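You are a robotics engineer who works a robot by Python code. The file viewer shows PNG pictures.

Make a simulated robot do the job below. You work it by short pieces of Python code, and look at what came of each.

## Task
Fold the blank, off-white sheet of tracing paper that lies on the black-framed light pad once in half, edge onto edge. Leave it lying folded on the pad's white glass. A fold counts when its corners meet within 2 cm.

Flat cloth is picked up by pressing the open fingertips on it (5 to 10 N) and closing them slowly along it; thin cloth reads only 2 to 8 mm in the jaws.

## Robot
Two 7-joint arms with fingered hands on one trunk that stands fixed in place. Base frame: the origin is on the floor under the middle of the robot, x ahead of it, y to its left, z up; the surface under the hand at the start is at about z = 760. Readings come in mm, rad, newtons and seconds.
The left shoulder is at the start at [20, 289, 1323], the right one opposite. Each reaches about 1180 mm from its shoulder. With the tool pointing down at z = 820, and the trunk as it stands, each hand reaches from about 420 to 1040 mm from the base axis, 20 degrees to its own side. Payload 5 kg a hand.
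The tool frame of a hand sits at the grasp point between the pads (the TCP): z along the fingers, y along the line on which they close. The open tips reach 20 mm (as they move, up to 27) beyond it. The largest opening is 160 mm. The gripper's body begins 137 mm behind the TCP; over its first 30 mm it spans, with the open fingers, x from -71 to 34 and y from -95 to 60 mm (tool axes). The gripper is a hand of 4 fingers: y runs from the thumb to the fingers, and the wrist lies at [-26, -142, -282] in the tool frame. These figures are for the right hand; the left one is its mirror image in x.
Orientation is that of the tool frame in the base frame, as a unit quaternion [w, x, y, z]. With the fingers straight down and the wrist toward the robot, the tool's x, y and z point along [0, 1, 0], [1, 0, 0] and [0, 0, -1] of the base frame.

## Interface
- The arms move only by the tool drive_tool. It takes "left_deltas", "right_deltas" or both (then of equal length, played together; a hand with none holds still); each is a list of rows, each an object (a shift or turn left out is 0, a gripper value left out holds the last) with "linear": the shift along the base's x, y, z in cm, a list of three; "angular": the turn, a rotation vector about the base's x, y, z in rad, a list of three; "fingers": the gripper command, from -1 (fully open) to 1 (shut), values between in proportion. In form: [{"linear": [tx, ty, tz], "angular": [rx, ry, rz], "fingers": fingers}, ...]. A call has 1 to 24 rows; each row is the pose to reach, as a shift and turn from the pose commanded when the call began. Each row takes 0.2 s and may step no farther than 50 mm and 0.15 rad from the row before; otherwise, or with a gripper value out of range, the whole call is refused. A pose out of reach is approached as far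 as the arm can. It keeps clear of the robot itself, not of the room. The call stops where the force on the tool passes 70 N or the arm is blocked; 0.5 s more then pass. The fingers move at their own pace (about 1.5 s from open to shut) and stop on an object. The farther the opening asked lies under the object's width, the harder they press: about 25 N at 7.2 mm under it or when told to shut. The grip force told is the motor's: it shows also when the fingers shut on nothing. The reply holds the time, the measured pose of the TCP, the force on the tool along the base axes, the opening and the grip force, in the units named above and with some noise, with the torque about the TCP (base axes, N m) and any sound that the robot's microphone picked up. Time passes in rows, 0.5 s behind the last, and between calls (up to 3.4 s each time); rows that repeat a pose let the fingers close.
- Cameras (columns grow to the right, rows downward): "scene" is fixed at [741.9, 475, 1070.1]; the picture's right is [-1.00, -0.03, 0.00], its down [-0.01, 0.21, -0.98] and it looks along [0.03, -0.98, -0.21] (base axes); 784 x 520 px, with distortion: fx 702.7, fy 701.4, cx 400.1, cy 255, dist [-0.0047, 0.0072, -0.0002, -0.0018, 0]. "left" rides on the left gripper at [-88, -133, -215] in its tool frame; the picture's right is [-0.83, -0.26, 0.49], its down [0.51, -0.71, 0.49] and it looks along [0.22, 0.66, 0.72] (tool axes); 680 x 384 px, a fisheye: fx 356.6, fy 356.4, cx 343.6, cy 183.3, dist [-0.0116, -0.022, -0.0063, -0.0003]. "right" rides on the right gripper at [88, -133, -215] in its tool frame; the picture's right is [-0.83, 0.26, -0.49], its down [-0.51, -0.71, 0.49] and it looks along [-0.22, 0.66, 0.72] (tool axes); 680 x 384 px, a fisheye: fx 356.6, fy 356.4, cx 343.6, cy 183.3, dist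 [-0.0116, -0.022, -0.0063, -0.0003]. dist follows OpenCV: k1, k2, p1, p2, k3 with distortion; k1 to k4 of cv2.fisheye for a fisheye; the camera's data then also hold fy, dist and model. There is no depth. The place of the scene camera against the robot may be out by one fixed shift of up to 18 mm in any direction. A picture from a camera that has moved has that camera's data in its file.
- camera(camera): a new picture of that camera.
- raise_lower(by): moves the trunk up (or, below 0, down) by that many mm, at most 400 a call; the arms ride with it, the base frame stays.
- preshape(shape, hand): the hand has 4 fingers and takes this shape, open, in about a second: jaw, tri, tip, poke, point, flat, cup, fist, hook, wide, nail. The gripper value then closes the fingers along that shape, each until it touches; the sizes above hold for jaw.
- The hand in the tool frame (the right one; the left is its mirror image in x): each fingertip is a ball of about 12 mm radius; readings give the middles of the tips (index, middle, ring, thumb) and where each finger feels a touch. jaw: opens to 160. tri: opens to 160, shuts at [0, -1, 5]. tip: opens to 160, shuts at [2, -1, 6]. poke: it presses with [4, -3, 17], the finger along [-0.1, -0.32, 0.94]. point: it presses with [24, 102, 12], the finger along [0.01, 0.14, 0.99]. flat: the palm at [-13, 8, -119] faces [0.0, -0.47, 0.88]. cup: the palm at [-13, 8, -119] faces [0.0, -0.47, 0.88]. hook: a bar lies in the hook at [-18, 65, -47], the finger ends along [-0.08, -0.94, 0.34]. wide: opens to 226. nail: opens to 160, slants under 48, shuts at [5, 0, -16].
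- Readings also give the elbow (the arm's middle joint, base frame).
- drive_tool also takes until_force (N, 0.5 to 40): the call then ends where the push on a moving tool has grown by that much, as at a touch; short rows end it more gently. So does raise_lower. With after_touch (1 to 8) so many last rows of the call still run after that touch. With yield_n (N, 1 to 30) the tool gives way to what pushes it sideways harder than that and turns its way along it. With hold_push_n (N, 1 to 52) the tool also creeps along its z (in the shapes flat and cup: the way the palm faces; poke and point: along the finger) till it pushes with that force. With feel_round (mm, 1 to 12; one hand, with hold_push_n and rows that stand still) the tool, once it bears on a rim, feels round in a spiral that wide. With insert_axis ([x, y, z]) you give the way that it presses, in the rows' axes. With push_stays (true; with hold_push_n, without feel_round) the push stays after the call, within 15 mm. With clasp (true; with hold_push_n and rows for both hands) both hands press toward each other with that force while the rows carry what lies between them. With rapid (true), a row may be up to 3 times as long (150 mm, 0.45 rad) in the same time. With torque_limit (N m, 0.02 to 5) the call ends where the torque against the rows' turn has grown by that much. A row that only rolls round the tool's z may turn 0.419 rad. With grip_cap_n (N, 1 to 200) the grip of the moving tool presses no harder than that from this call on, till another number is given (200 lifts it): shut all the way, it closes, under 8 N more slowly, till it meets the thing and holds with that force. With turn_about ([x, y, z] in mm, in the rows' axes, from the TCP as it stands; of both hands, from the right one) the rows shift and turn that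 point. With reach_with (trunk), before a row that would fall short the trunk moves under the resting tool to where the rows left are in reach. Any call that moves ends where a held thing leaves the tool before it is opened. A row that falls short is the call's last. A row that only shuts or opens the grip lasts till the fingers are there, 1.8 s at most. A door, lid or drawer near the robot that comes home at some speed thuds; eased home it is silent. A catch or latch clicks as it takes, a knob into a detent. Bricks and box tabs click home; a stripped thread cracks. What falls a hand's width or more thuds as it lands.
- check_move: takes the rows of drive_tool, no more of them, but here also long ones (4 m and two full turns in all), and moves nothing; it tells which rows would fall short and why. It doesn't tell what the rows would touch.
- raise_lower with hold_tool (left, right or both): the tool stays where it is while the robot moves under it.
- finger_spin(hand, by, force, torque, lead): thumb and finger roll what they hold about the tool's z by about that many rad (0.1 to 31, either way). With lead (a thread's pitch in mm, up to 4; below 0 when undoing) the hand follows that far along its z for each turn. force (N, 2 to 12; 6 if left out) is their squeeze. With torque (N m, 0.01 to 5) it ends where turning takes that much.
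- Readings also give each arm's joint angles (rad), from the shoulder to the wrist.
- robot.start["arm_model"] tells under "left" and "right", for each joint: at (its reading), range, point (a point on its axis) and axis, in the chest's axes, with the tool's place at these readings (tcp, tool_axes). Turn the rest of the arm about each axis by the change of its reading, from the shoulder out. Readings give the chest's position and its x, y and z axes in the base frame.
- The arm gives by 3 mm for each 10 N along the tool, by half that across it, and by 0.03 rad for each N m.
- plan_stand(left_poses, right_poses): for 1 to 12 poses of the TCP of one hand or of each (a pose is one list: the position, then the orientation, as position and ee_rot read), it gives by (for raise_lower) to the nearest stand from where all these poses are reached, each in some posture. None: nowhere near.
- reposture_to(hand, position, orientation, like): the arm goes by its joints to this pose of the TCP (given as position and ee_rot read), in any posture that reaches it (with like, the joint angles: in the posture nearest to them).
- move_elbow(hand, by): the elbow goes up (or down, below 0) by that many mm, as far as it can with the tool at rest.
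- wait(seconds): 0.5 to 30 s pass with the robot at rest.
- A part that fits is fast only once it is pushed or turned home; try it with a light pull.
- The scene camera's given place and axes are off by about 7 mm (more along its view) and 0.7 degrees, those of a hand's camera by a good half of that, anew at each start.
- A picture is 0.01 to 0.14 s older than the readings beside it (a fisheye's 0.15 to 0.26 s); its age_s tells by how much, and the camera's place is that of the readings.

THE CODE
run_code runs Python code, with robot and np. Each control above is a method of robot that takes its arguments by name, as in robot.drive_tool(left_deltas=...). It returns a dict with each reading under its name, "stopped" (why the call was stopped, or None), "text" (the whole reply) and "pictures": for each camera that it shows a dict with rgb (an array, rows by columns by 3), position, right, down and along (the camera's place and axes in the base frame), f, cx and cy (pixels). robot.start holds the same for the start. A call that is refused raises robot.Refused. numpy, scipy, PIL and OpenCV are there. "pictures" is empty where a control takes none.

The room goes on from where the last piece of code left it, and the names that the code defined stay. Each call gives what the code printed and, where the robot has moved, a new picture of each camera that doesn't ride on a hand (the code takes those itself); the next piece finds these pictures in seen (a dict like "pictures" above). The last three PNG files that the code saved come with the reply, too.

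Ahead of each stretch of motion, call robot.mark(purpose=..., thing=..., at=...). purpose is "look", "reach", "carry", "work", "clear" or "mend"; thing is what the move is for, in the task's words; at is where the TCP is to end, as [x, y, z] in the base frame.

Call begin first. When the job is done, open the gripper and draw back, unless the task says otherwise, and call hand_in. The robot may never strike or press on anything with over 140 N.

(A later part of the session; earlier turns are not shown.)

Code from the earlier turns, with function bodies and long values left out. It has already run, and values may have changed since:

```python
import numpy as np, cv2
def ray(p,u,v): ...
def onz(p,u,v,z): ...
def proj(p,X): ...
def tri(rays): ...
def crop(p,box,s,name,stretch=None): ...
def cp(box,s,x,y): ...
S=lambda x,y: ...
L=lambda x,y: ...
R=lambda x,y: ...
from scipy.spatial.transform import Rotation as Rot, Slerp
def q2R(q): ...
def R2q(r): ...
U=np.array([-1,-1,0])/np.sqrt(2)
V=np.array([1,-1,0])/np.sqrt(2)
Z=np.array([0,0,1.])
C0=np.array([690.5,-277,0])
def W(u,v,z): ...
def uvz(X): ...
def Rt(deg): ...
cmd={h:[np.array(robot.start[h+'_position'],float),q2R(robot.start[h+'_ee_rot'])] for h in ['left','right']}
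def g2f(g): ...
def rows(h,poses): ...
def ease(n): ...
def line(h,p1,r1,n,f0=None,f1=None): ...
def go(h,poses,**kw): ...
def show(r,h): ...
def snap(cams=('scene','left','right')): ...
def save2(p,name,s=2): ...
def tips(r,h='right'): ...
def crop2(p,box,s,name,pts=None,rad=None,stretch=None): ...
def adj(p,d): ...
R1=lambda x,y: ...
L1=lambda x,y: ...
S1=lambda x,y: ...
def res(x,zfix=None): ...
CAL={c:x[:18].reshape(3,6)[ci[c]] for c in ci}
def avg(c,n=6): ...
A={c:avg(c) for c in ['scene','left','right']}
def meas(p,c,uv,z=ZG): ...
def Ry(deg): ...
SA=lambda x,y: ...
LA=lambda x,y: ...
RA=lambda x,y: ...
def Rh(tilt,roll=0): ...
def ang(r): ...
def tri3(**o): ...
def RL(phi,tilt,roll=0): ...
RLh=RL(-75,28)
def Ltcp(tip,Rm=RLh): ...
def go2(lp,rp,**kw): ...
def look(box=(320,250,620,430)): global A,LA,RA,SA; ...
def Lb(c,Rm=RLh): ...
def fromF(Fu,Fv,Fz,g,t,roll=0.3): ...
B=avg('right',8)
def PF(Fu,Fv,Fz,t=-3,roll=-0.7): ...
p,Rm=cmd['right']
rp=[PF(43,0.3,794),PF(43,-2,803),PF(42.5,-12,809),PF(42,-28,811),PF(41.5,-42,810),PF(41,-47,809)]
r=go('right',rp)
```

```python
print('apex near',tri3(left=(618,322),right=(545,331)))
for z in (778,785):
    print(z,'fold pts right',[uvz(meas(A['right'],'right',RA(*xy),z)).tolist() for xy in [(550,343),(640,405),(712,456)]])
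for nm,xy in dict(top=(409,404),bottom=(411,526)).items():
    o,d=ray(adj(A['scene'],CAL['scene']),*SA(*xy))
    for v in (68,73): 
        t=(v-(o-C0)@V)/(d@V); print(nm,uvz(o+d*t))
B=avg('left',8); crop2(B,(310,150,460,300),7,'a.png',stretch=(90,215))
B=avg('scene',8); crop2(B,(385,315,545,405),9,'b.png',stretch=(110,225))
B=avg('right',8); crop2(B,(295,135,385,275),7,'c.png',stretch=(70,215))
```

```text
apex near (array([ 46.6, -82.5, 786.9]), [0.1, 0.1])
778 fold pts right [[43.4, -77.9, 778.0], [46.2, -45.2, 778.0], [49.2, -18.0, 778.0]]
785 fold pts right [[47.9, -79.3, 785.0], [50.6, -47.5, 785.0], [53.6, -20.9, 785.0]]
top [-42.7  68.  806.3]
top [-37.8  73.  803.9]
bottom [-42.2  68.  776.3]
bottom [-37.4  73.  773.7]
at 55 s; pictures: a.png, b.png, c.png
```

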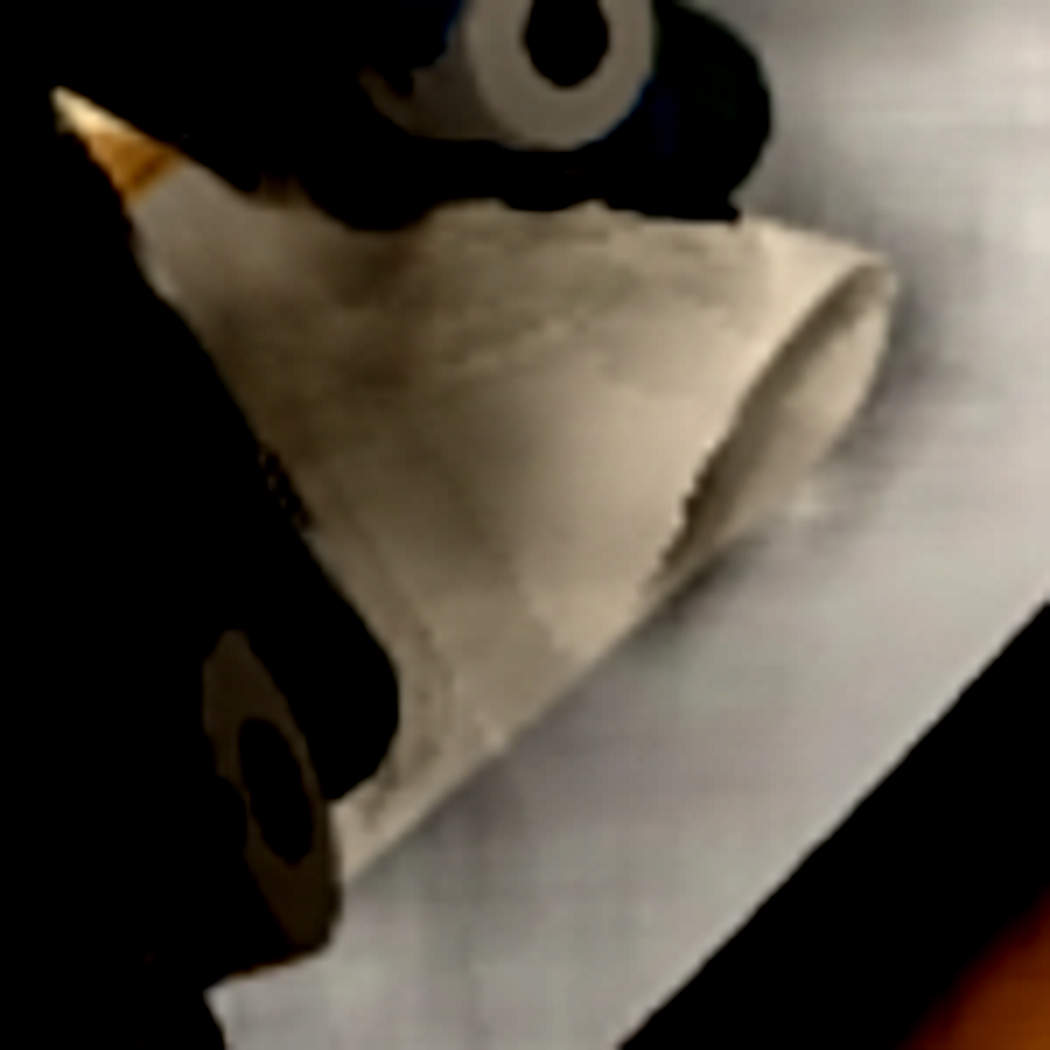

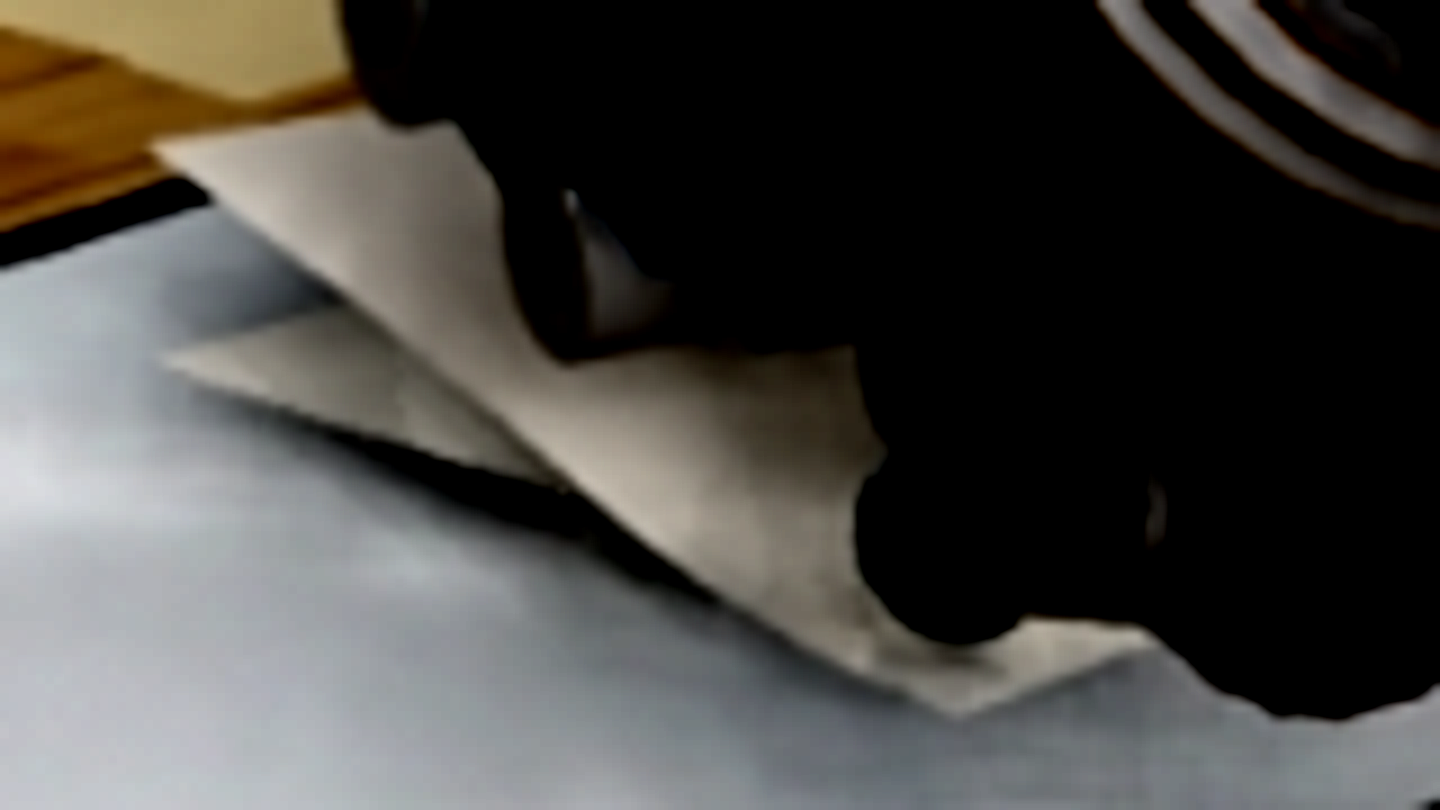

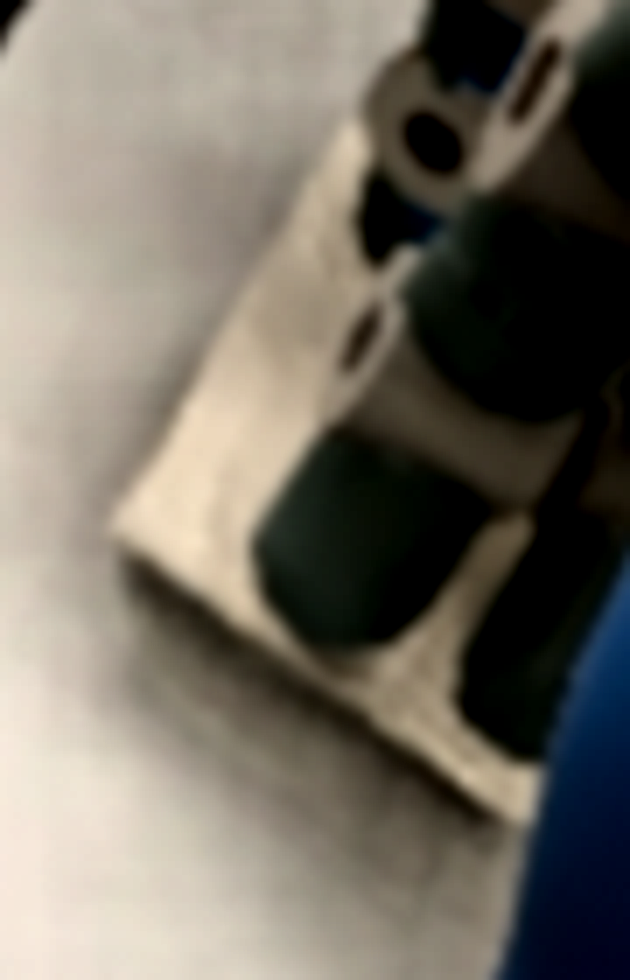

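```python
def press(Fu,Fv,force=10,n=8):
    p,Rm=cmd['right']
    r=go('right',[(p-Z*min(2.5*(i+1),6.5),Rm,None) for i in range(n)],hold_push_n=force); ang(r)
    cmd['right'][1]=Rm; return r
robot.mark(purpose='work',thing='sheet of tracing paper',at=[float(x) for x in PF(40,-56,787)[0]])
r=go('right',[PF(40.5,-53,806,-3,-0.9),PF(40,-56,800,-3,-0.9),PF(40,-56,795,-3,-0.9)])
r=press(40,-56,n=6)
look()
```

```text
t 55.9 stopped None uvz [ 81.6 -55.2 800.5] F [0.3, -0.5, 1.3] T [0.04, -0.04, 0.0] gap 59.2 grip 0.0
 tips tool [[11.6, 41.7, 5.7], [-20.1, 42.6, 5.3], [-48.0, 42.9, 0.8], [-0.7, -43.2, 5.2]]
 tips uvz [[40.5, -67.8, 793.0], [38.8, -36.2, 793.1], [37.6, -8.2, 797.3], [125.0, -53.4, 797.2]]
t 57.8 stopped None uvz [ 81.7 -55.2 795.3] F [-2.5, -1.2, 10.6] T [0.39, -0.17, 0.06] gap 57.2 grip 0.1
 tips tool [[10.2, 40.4, 6.7], [-19.1, 41.9, 6.4], [-48.0, 42.9, 0.8], [-0.7, -43.2, 5.2]]
 tips uvz [[41.8, -66.5, 787.5], [39.6, -37.2, 787.3], [37.7, -8.3, 792.4], [125.1, -53.5, 791.5]]
  | left_mean force: [-1.69, 0.75, 3.72]
  | right_mean force: [-1.95, 0.37, 9.19]
  | right_touch: [[17.4, 43.3, 21.6], -, -, -]
tilt -1.85 roll -0.82 | torque V 0.396 U -0.156 | force U 1.1 V -1.6 Z 9.2
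at 58 s; pictures: scene, a.png, b.png, c.png
```

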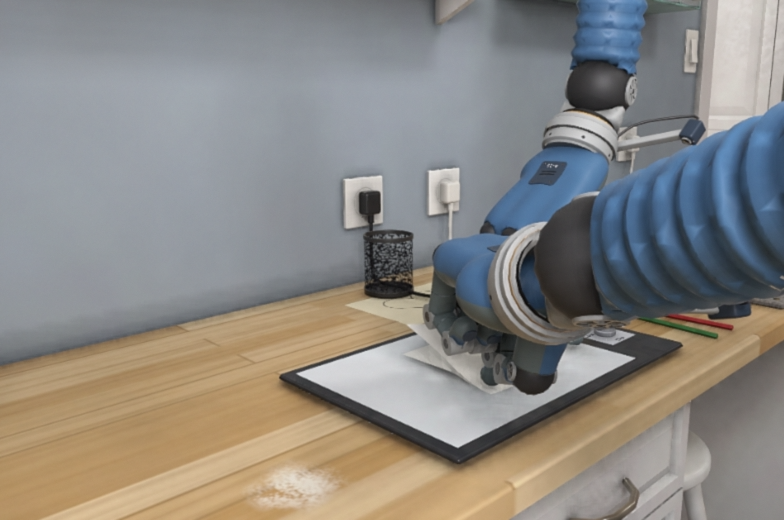

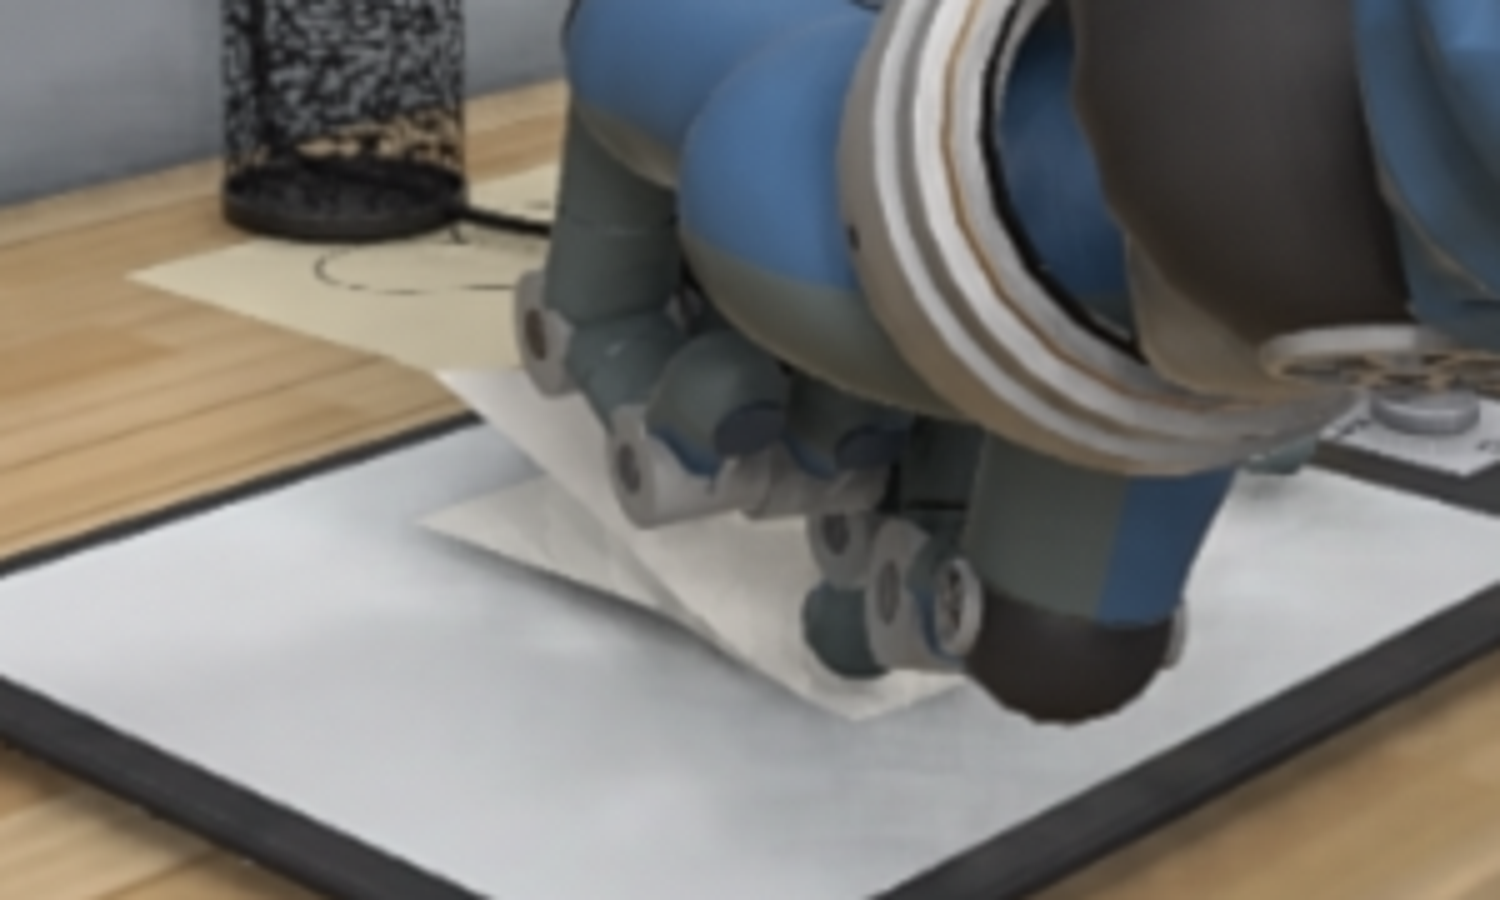

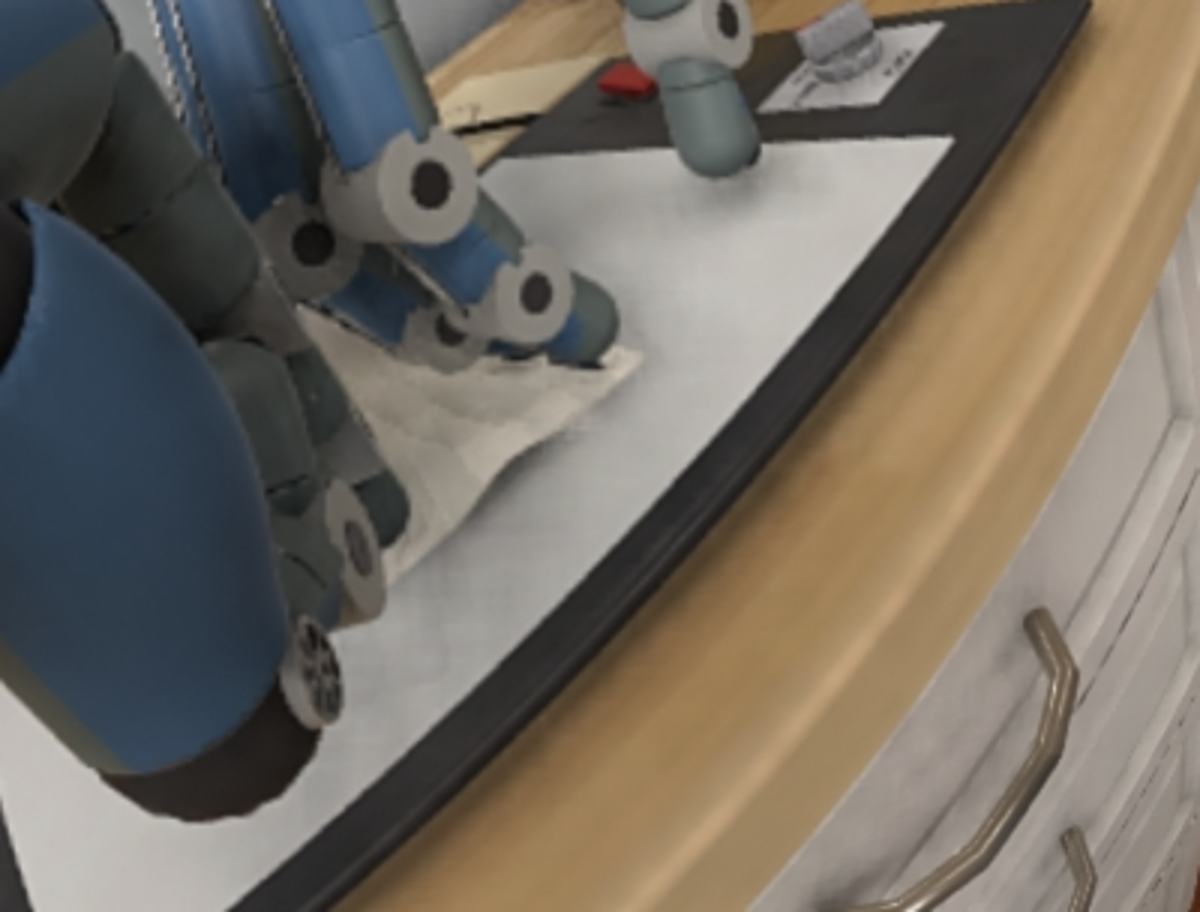

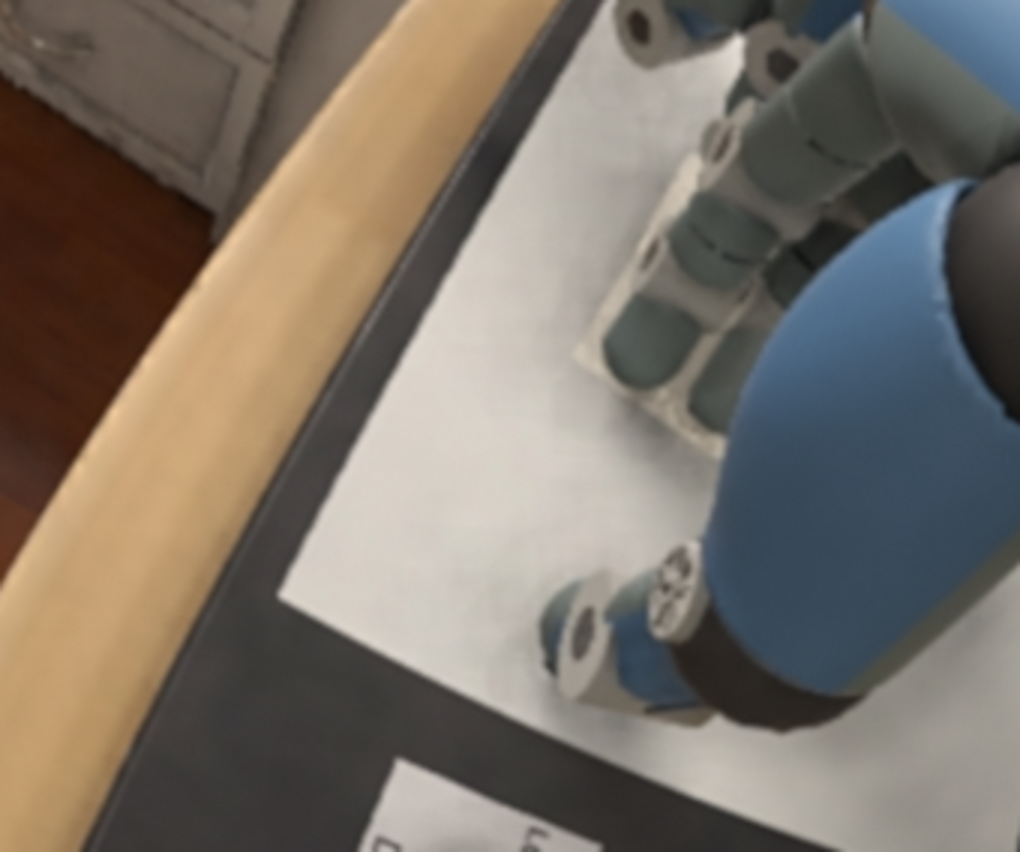

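```python
def PF2(Fu,Fv,Fz,t=-3,roll=-1.2,yw=-3.5,g=60):
    Rm=Rot.from_rotvec(Z*np.radians(yw))*Rot.from_rotvec(U*np.radians(roll))*Rt(t)
    return (W(Fu,Fv,Fz)-Rm.apply([0,g/2+12.5,5.5]),Rm,g2f(g))
robot.mark(purpose='work',thing='sheet of tracing paper',at=[float(x) for x in PF2(48,37,787)[0]])
rp=[PF2(40,-56,795,yw=1.6),PF2(40.5,-53,806,yw=1.3),PF2(42,-38,814,yw=0.5),PF2(44,-15,818,yw=-0.8),PF2(46,10,819,yw=-2),PF2(47.5,28,818,yw=-3),PF2(48,36,816),PF2(48,37,815)]
r=go('right',rp); show(r,'left')
look()
```

```text
t 59.8 stopped None uvz [ 91.6  35.  817.4] F [0.2, -0.2, 0.0] T [0.04, 0.04, 0.0] gap 59.0 grip 0.1
 tips tool [[9.5, 42.2, 7.2], [-19.1, 41.9, 6.4], [-48.0, 42.9, 0.8], [-0.7, -43.2, 5.2]]
 tips uvz [[49.3, 27.9, 808.1], [51.3, 56.4, 808.4], [51.7, 85.4, 813.5], [134.9, 33.0, 814.5]]
t 59.8 stopped None uvz [-39.5 -60.4 786.3] F [-1.6, 0.4, 3.0] T [-0.03, 0.02, 0.0] gap 0.2 grip 0.1
 tips tool [[-4.3, 3.9, 5.6], [16.2, -6.8, -74.4], [45.1, -11.4, -85.8], [-9.6, -5.0, -65.1]]
 tips uvz [[-32.7, -57.3, 783.3], [-74.7, -87.9, 848.4], [-104.5, -81.5, 856.0], [-49.3, -95.6, 841.2]]
at 60 s; pictures: scene, a.png, b.png, c.png
```

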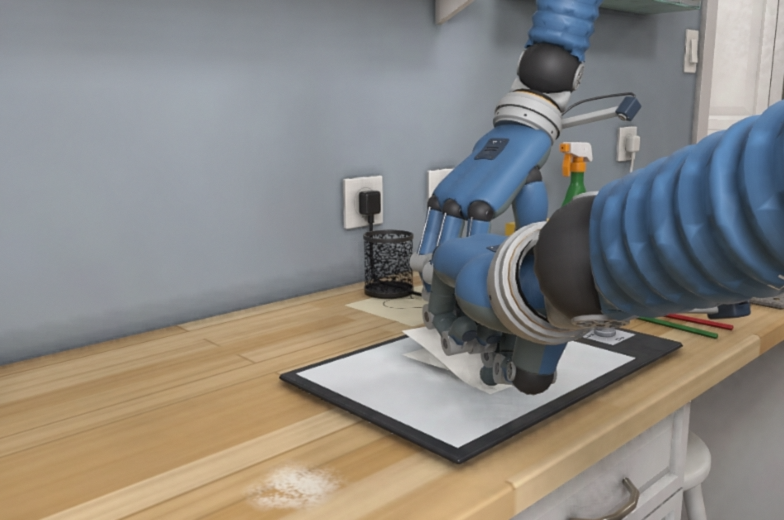

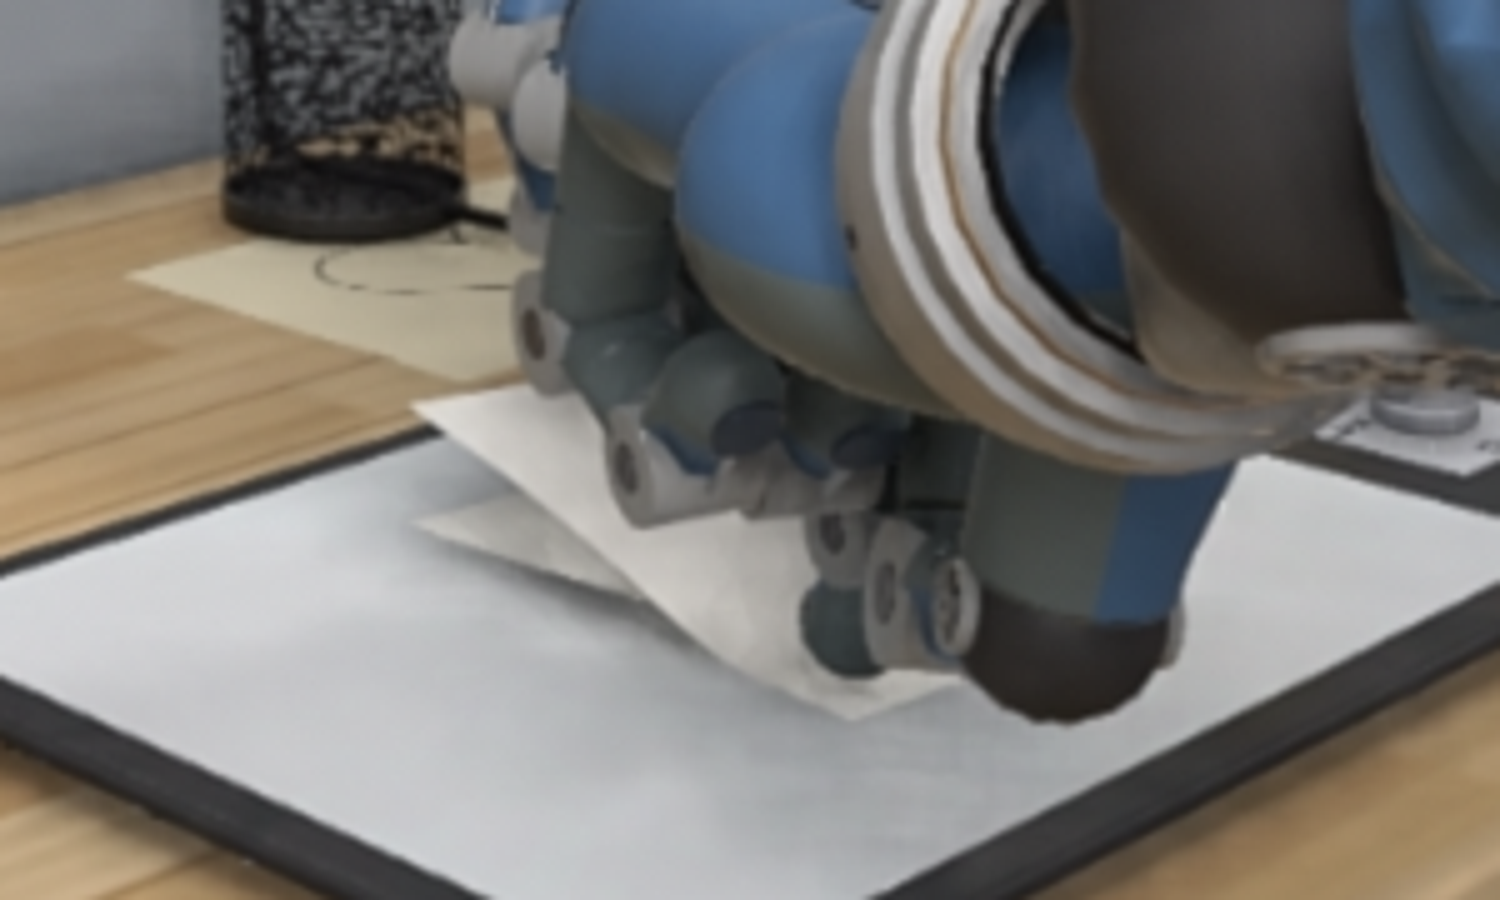

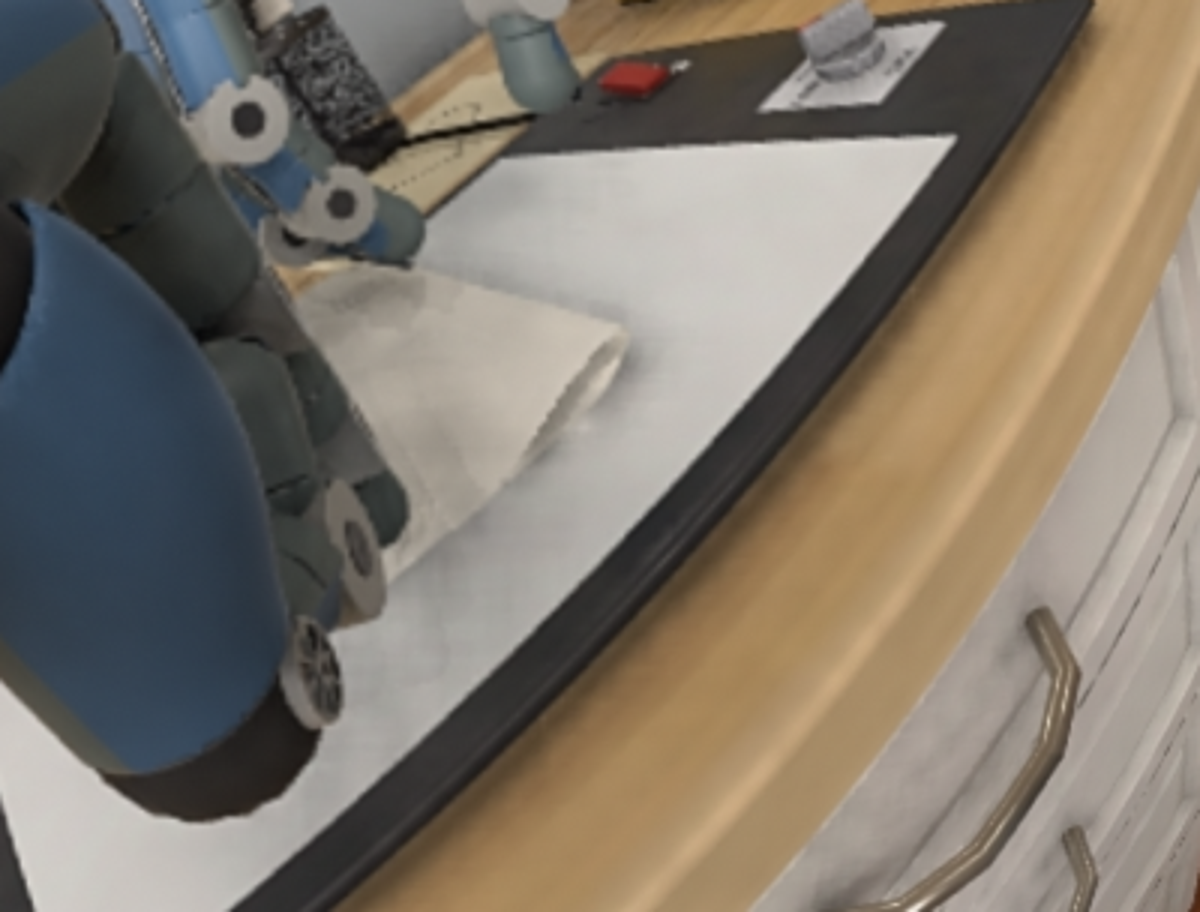

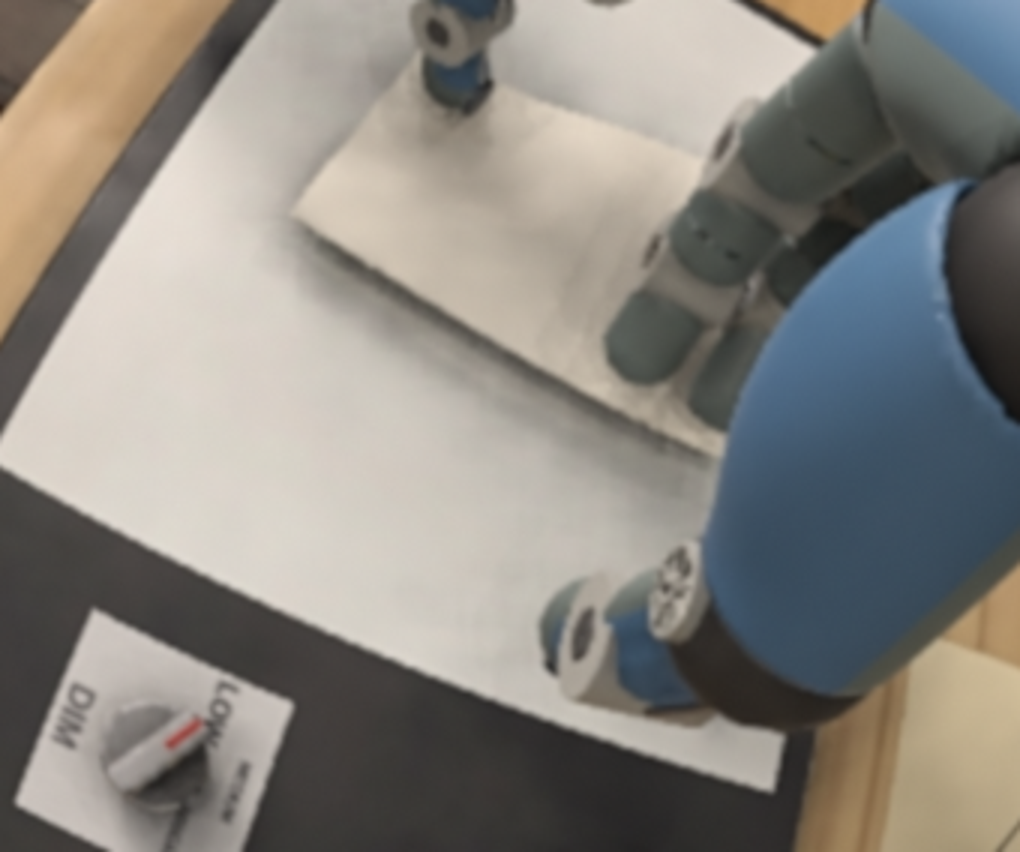

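```python
print('apex near',tri3(left=(626,328),right=(292,213)))
for z in (778,783,788):
    print(z,'right',[uvz(meas(A['right'],'right',RA(*xy),z)).tolist() for xy in [(420,296),(560,382),(718,459)]],'left',[uvz(meas(A['left'],'left',LA(*xy),z)).tolist() for xy in [(540,300),(425,268)]])
robot.mark(purpose='work',thing='sheet of tracing paper',at=[float(x) for x in PF2(48,36,787)[0]])
r=go('right',[PF2(48,36,808),PF2(48,36,802),PF2(48,36,797)])
r=press(48,36,n=7)
look()
```

```text
apex near (array([ 48.7, -78.1, 782.1]), [1.8, 1.8])
778 right [[49.9, -33.1, 778.0], [55.1, 14.7, 778.0], [56.0, 70.0, 778.0]] left [[59.5, -26.2, 778.0], [68.6, 59.5, 778.0]]
783 right [[52.9, -33.5, 783.0], [58.1, 13.4, 783.0], [58.9, 67.6, 783.0]] left [[54.5, -36.1, 783.0], [63.3, 46.3, 783.0]]
788 right [[56.0, -34.0, 788.0], [61.0, 12.1, 788.0], [61.8, 65.3, 788.0]] left [[49.5, -46.1, 788.0], [58.0, 33.2, 788.0]]
t 61.4 stopped None uvz [ 91.4  33.7 798.5] F [-1.2, -0.1, 0.6] T [0.0, -0.01, 0.02] gap 59.0 grip 0.2
 tips tool [[9.5, 42.2, 7.2], [-19.1, 41.9, 6.4], [-48.0, 42.9, 0.8], [-0.7, -43.2, 5.2]]
 tips uvz [[49.2, 26.5, 789.3], [51.1, 55.1, 789.6], [51.5, 84.1, 794.7], [134.8, 31.9, 795.5]]
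t 63.3 stopped None uvz [ 90.3  34.9 794.4] F [-2.1, -0.1, 10.7] T [0.18, -0.35, 0.06] gap 59.7 grip 0.1
 tips tool [[11.0, 41.6, 6.3], [-19.1, 41.9, 6.4], [-48.0, 42.9, 0.8], [-0.7, -43.2, 5.2]]
 tips uvz [[48.4, 26.1, 786.6], [49.8, 56.1, 786.1], [50.2, 85.1, 791.3], [133.6, 33.1, 790.9]]
  | left_mean force: [-1.34, 0.64, 3.85]
  | right_mean force: [-1.38, -0.62, 12.58]
  | right_touch: [[17.3, 44.0, 20.6], -, -, -]
tilt -2.21 roll -0.79 | torque V 0.375 U 0.120 | force U 1.4 V -0.5 Z 12.6
at 63 s; pictures: scene, a.png, b.png, c.png
```

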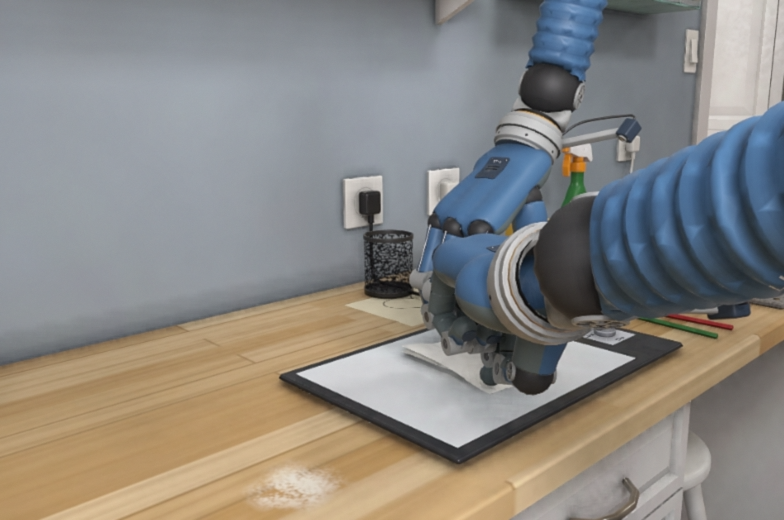

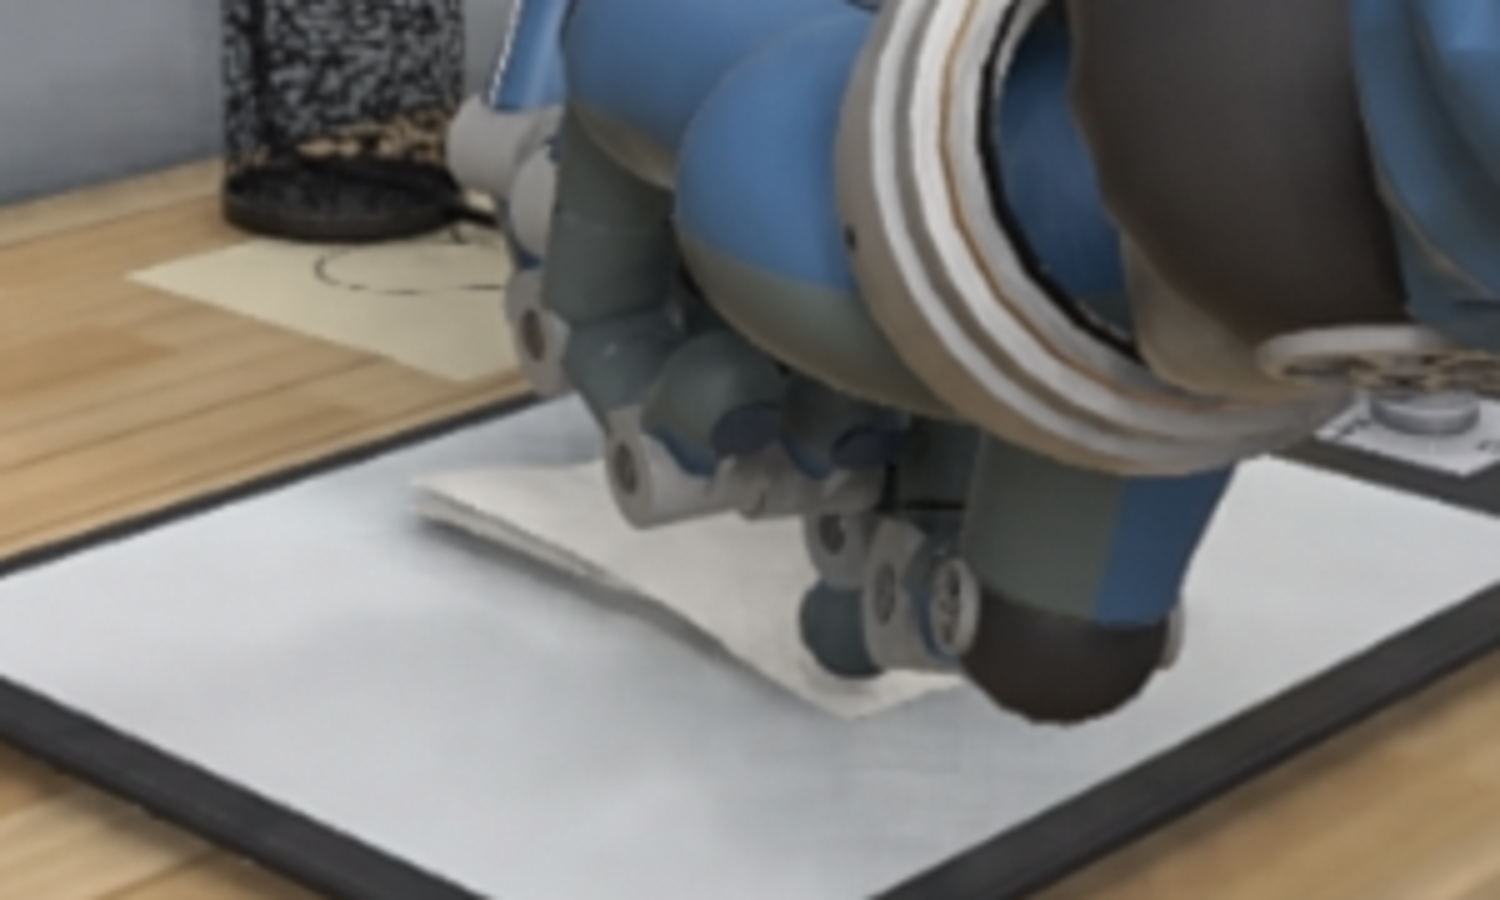

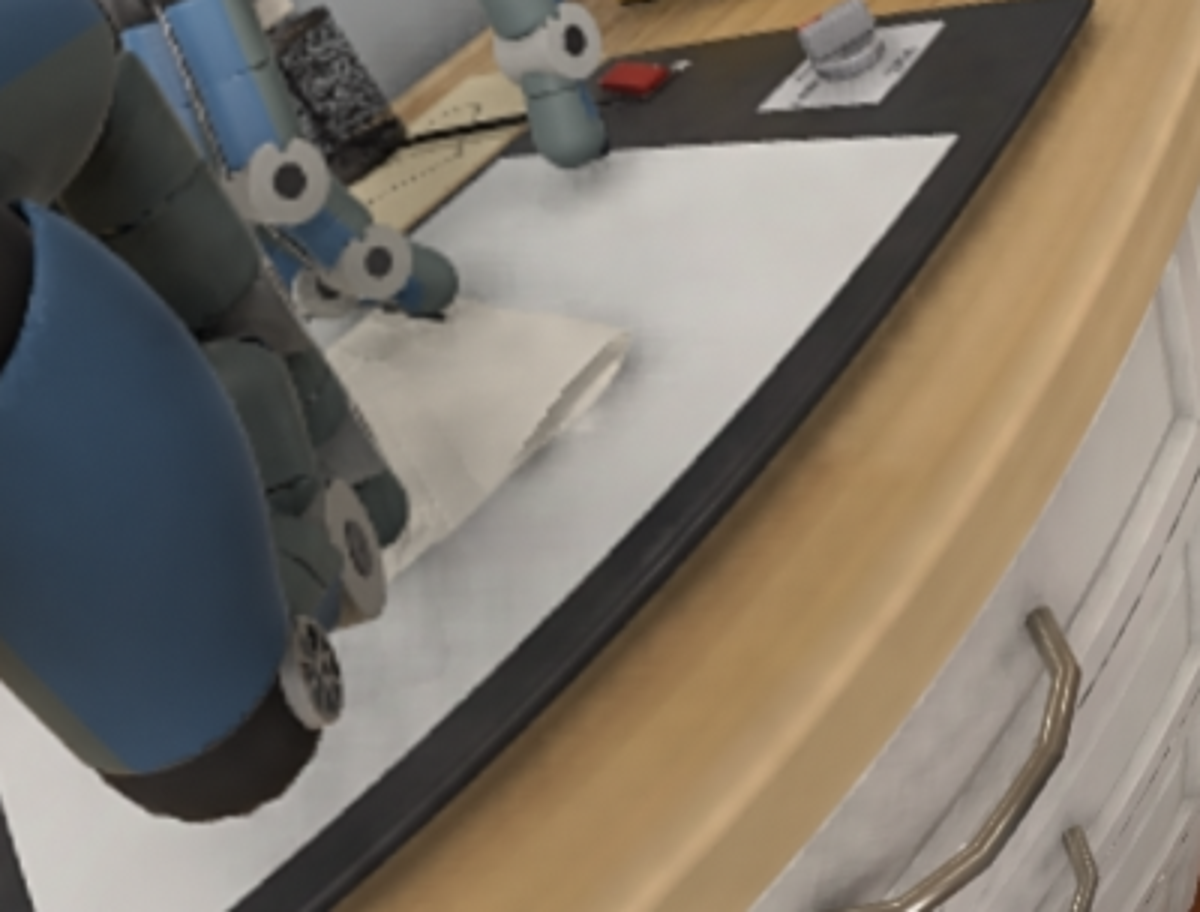

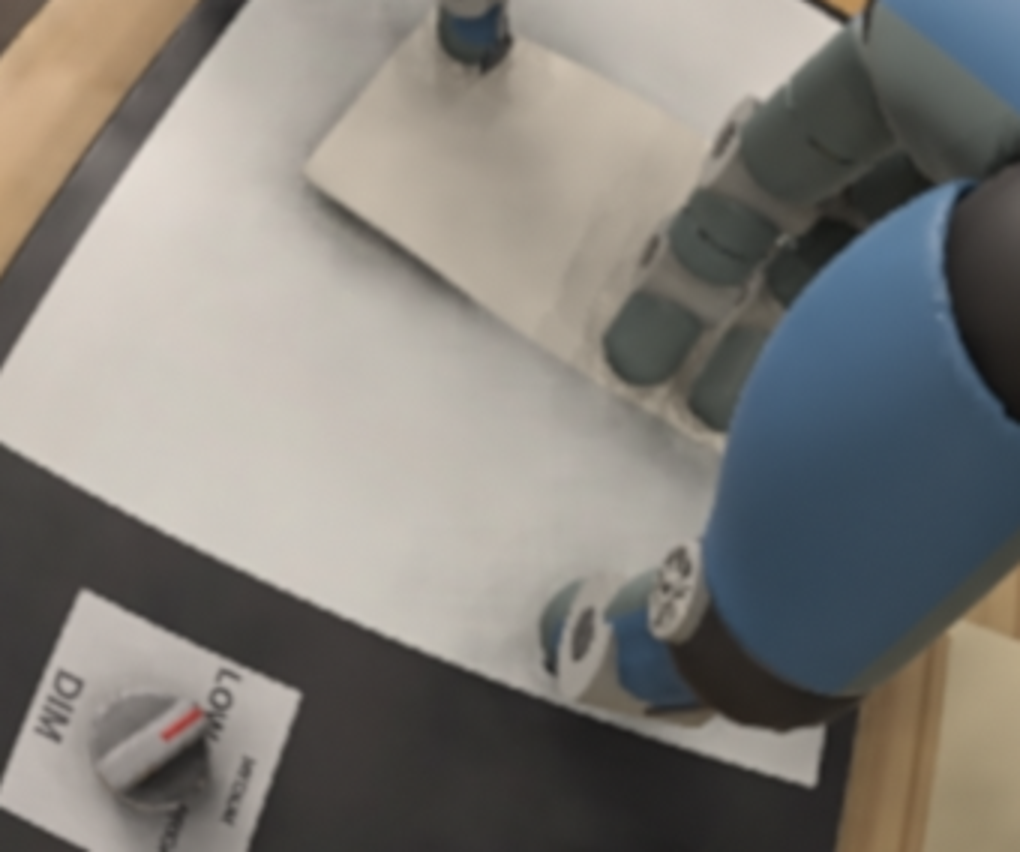

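```python
cmd['left']=[np.array(r['left_position']),RLh]
pl=cmd['left'][0]; pr,Rm=cmd['right']
robot.mark(purpose='clear',thing='sheet of tracing paper',at=[float(x) for x in pr+Z*40])
lp=[(pl+Z*d,RLh,None) for d in (1,3,7,13,21,30,38,44,46)]
rp=[(pr+Z*d,Rm,None) for d in (2,5,10,17,25,32,37,40,40)]
r=go2(lp,rp)
look()
```

```text
t 65.5 stopped None uvz [-40.3 -59.5 831.7] F [-0.5, -0.4, 0.4] T [0.0, 0.05, -0.01] gap 0.2 grip 0.0
 tips tool [[-4.4, 2.2, 4.6], [16.2, -6.8, -74.4], [45.1, -11.4, -85.8], [-9.6, -5.0, -65.1]]
 tips uvz [[-34.4, -58.2, 828.7], [-75.2, -87.3, 893.8], [-105.0, -81.0, 901.6], [-49.8, -95.0, 886.6]]
t 65.5 stopped None uvz [ 91.1  34.8 829.3] F [0.0, -0.9, 0.2] T [0.0, -0.01, 0.01] gap 59.8 grip 0.0
 tips tool [[11.0, 41.6, 6.3], [-19.7, 42.2, 5.7], [-48.0, 42.9, 0.8], [-0.7, -43.2, 5.2]]
 tips uvz [[49.3, 26.1, 821.0], [50.4, 56.8, 821.1], [51.1, 85.1, 825.5], [134.5, 32.9, 826.4]]
at 66 s; pictures: scene, a.png, b.png, c.png
```

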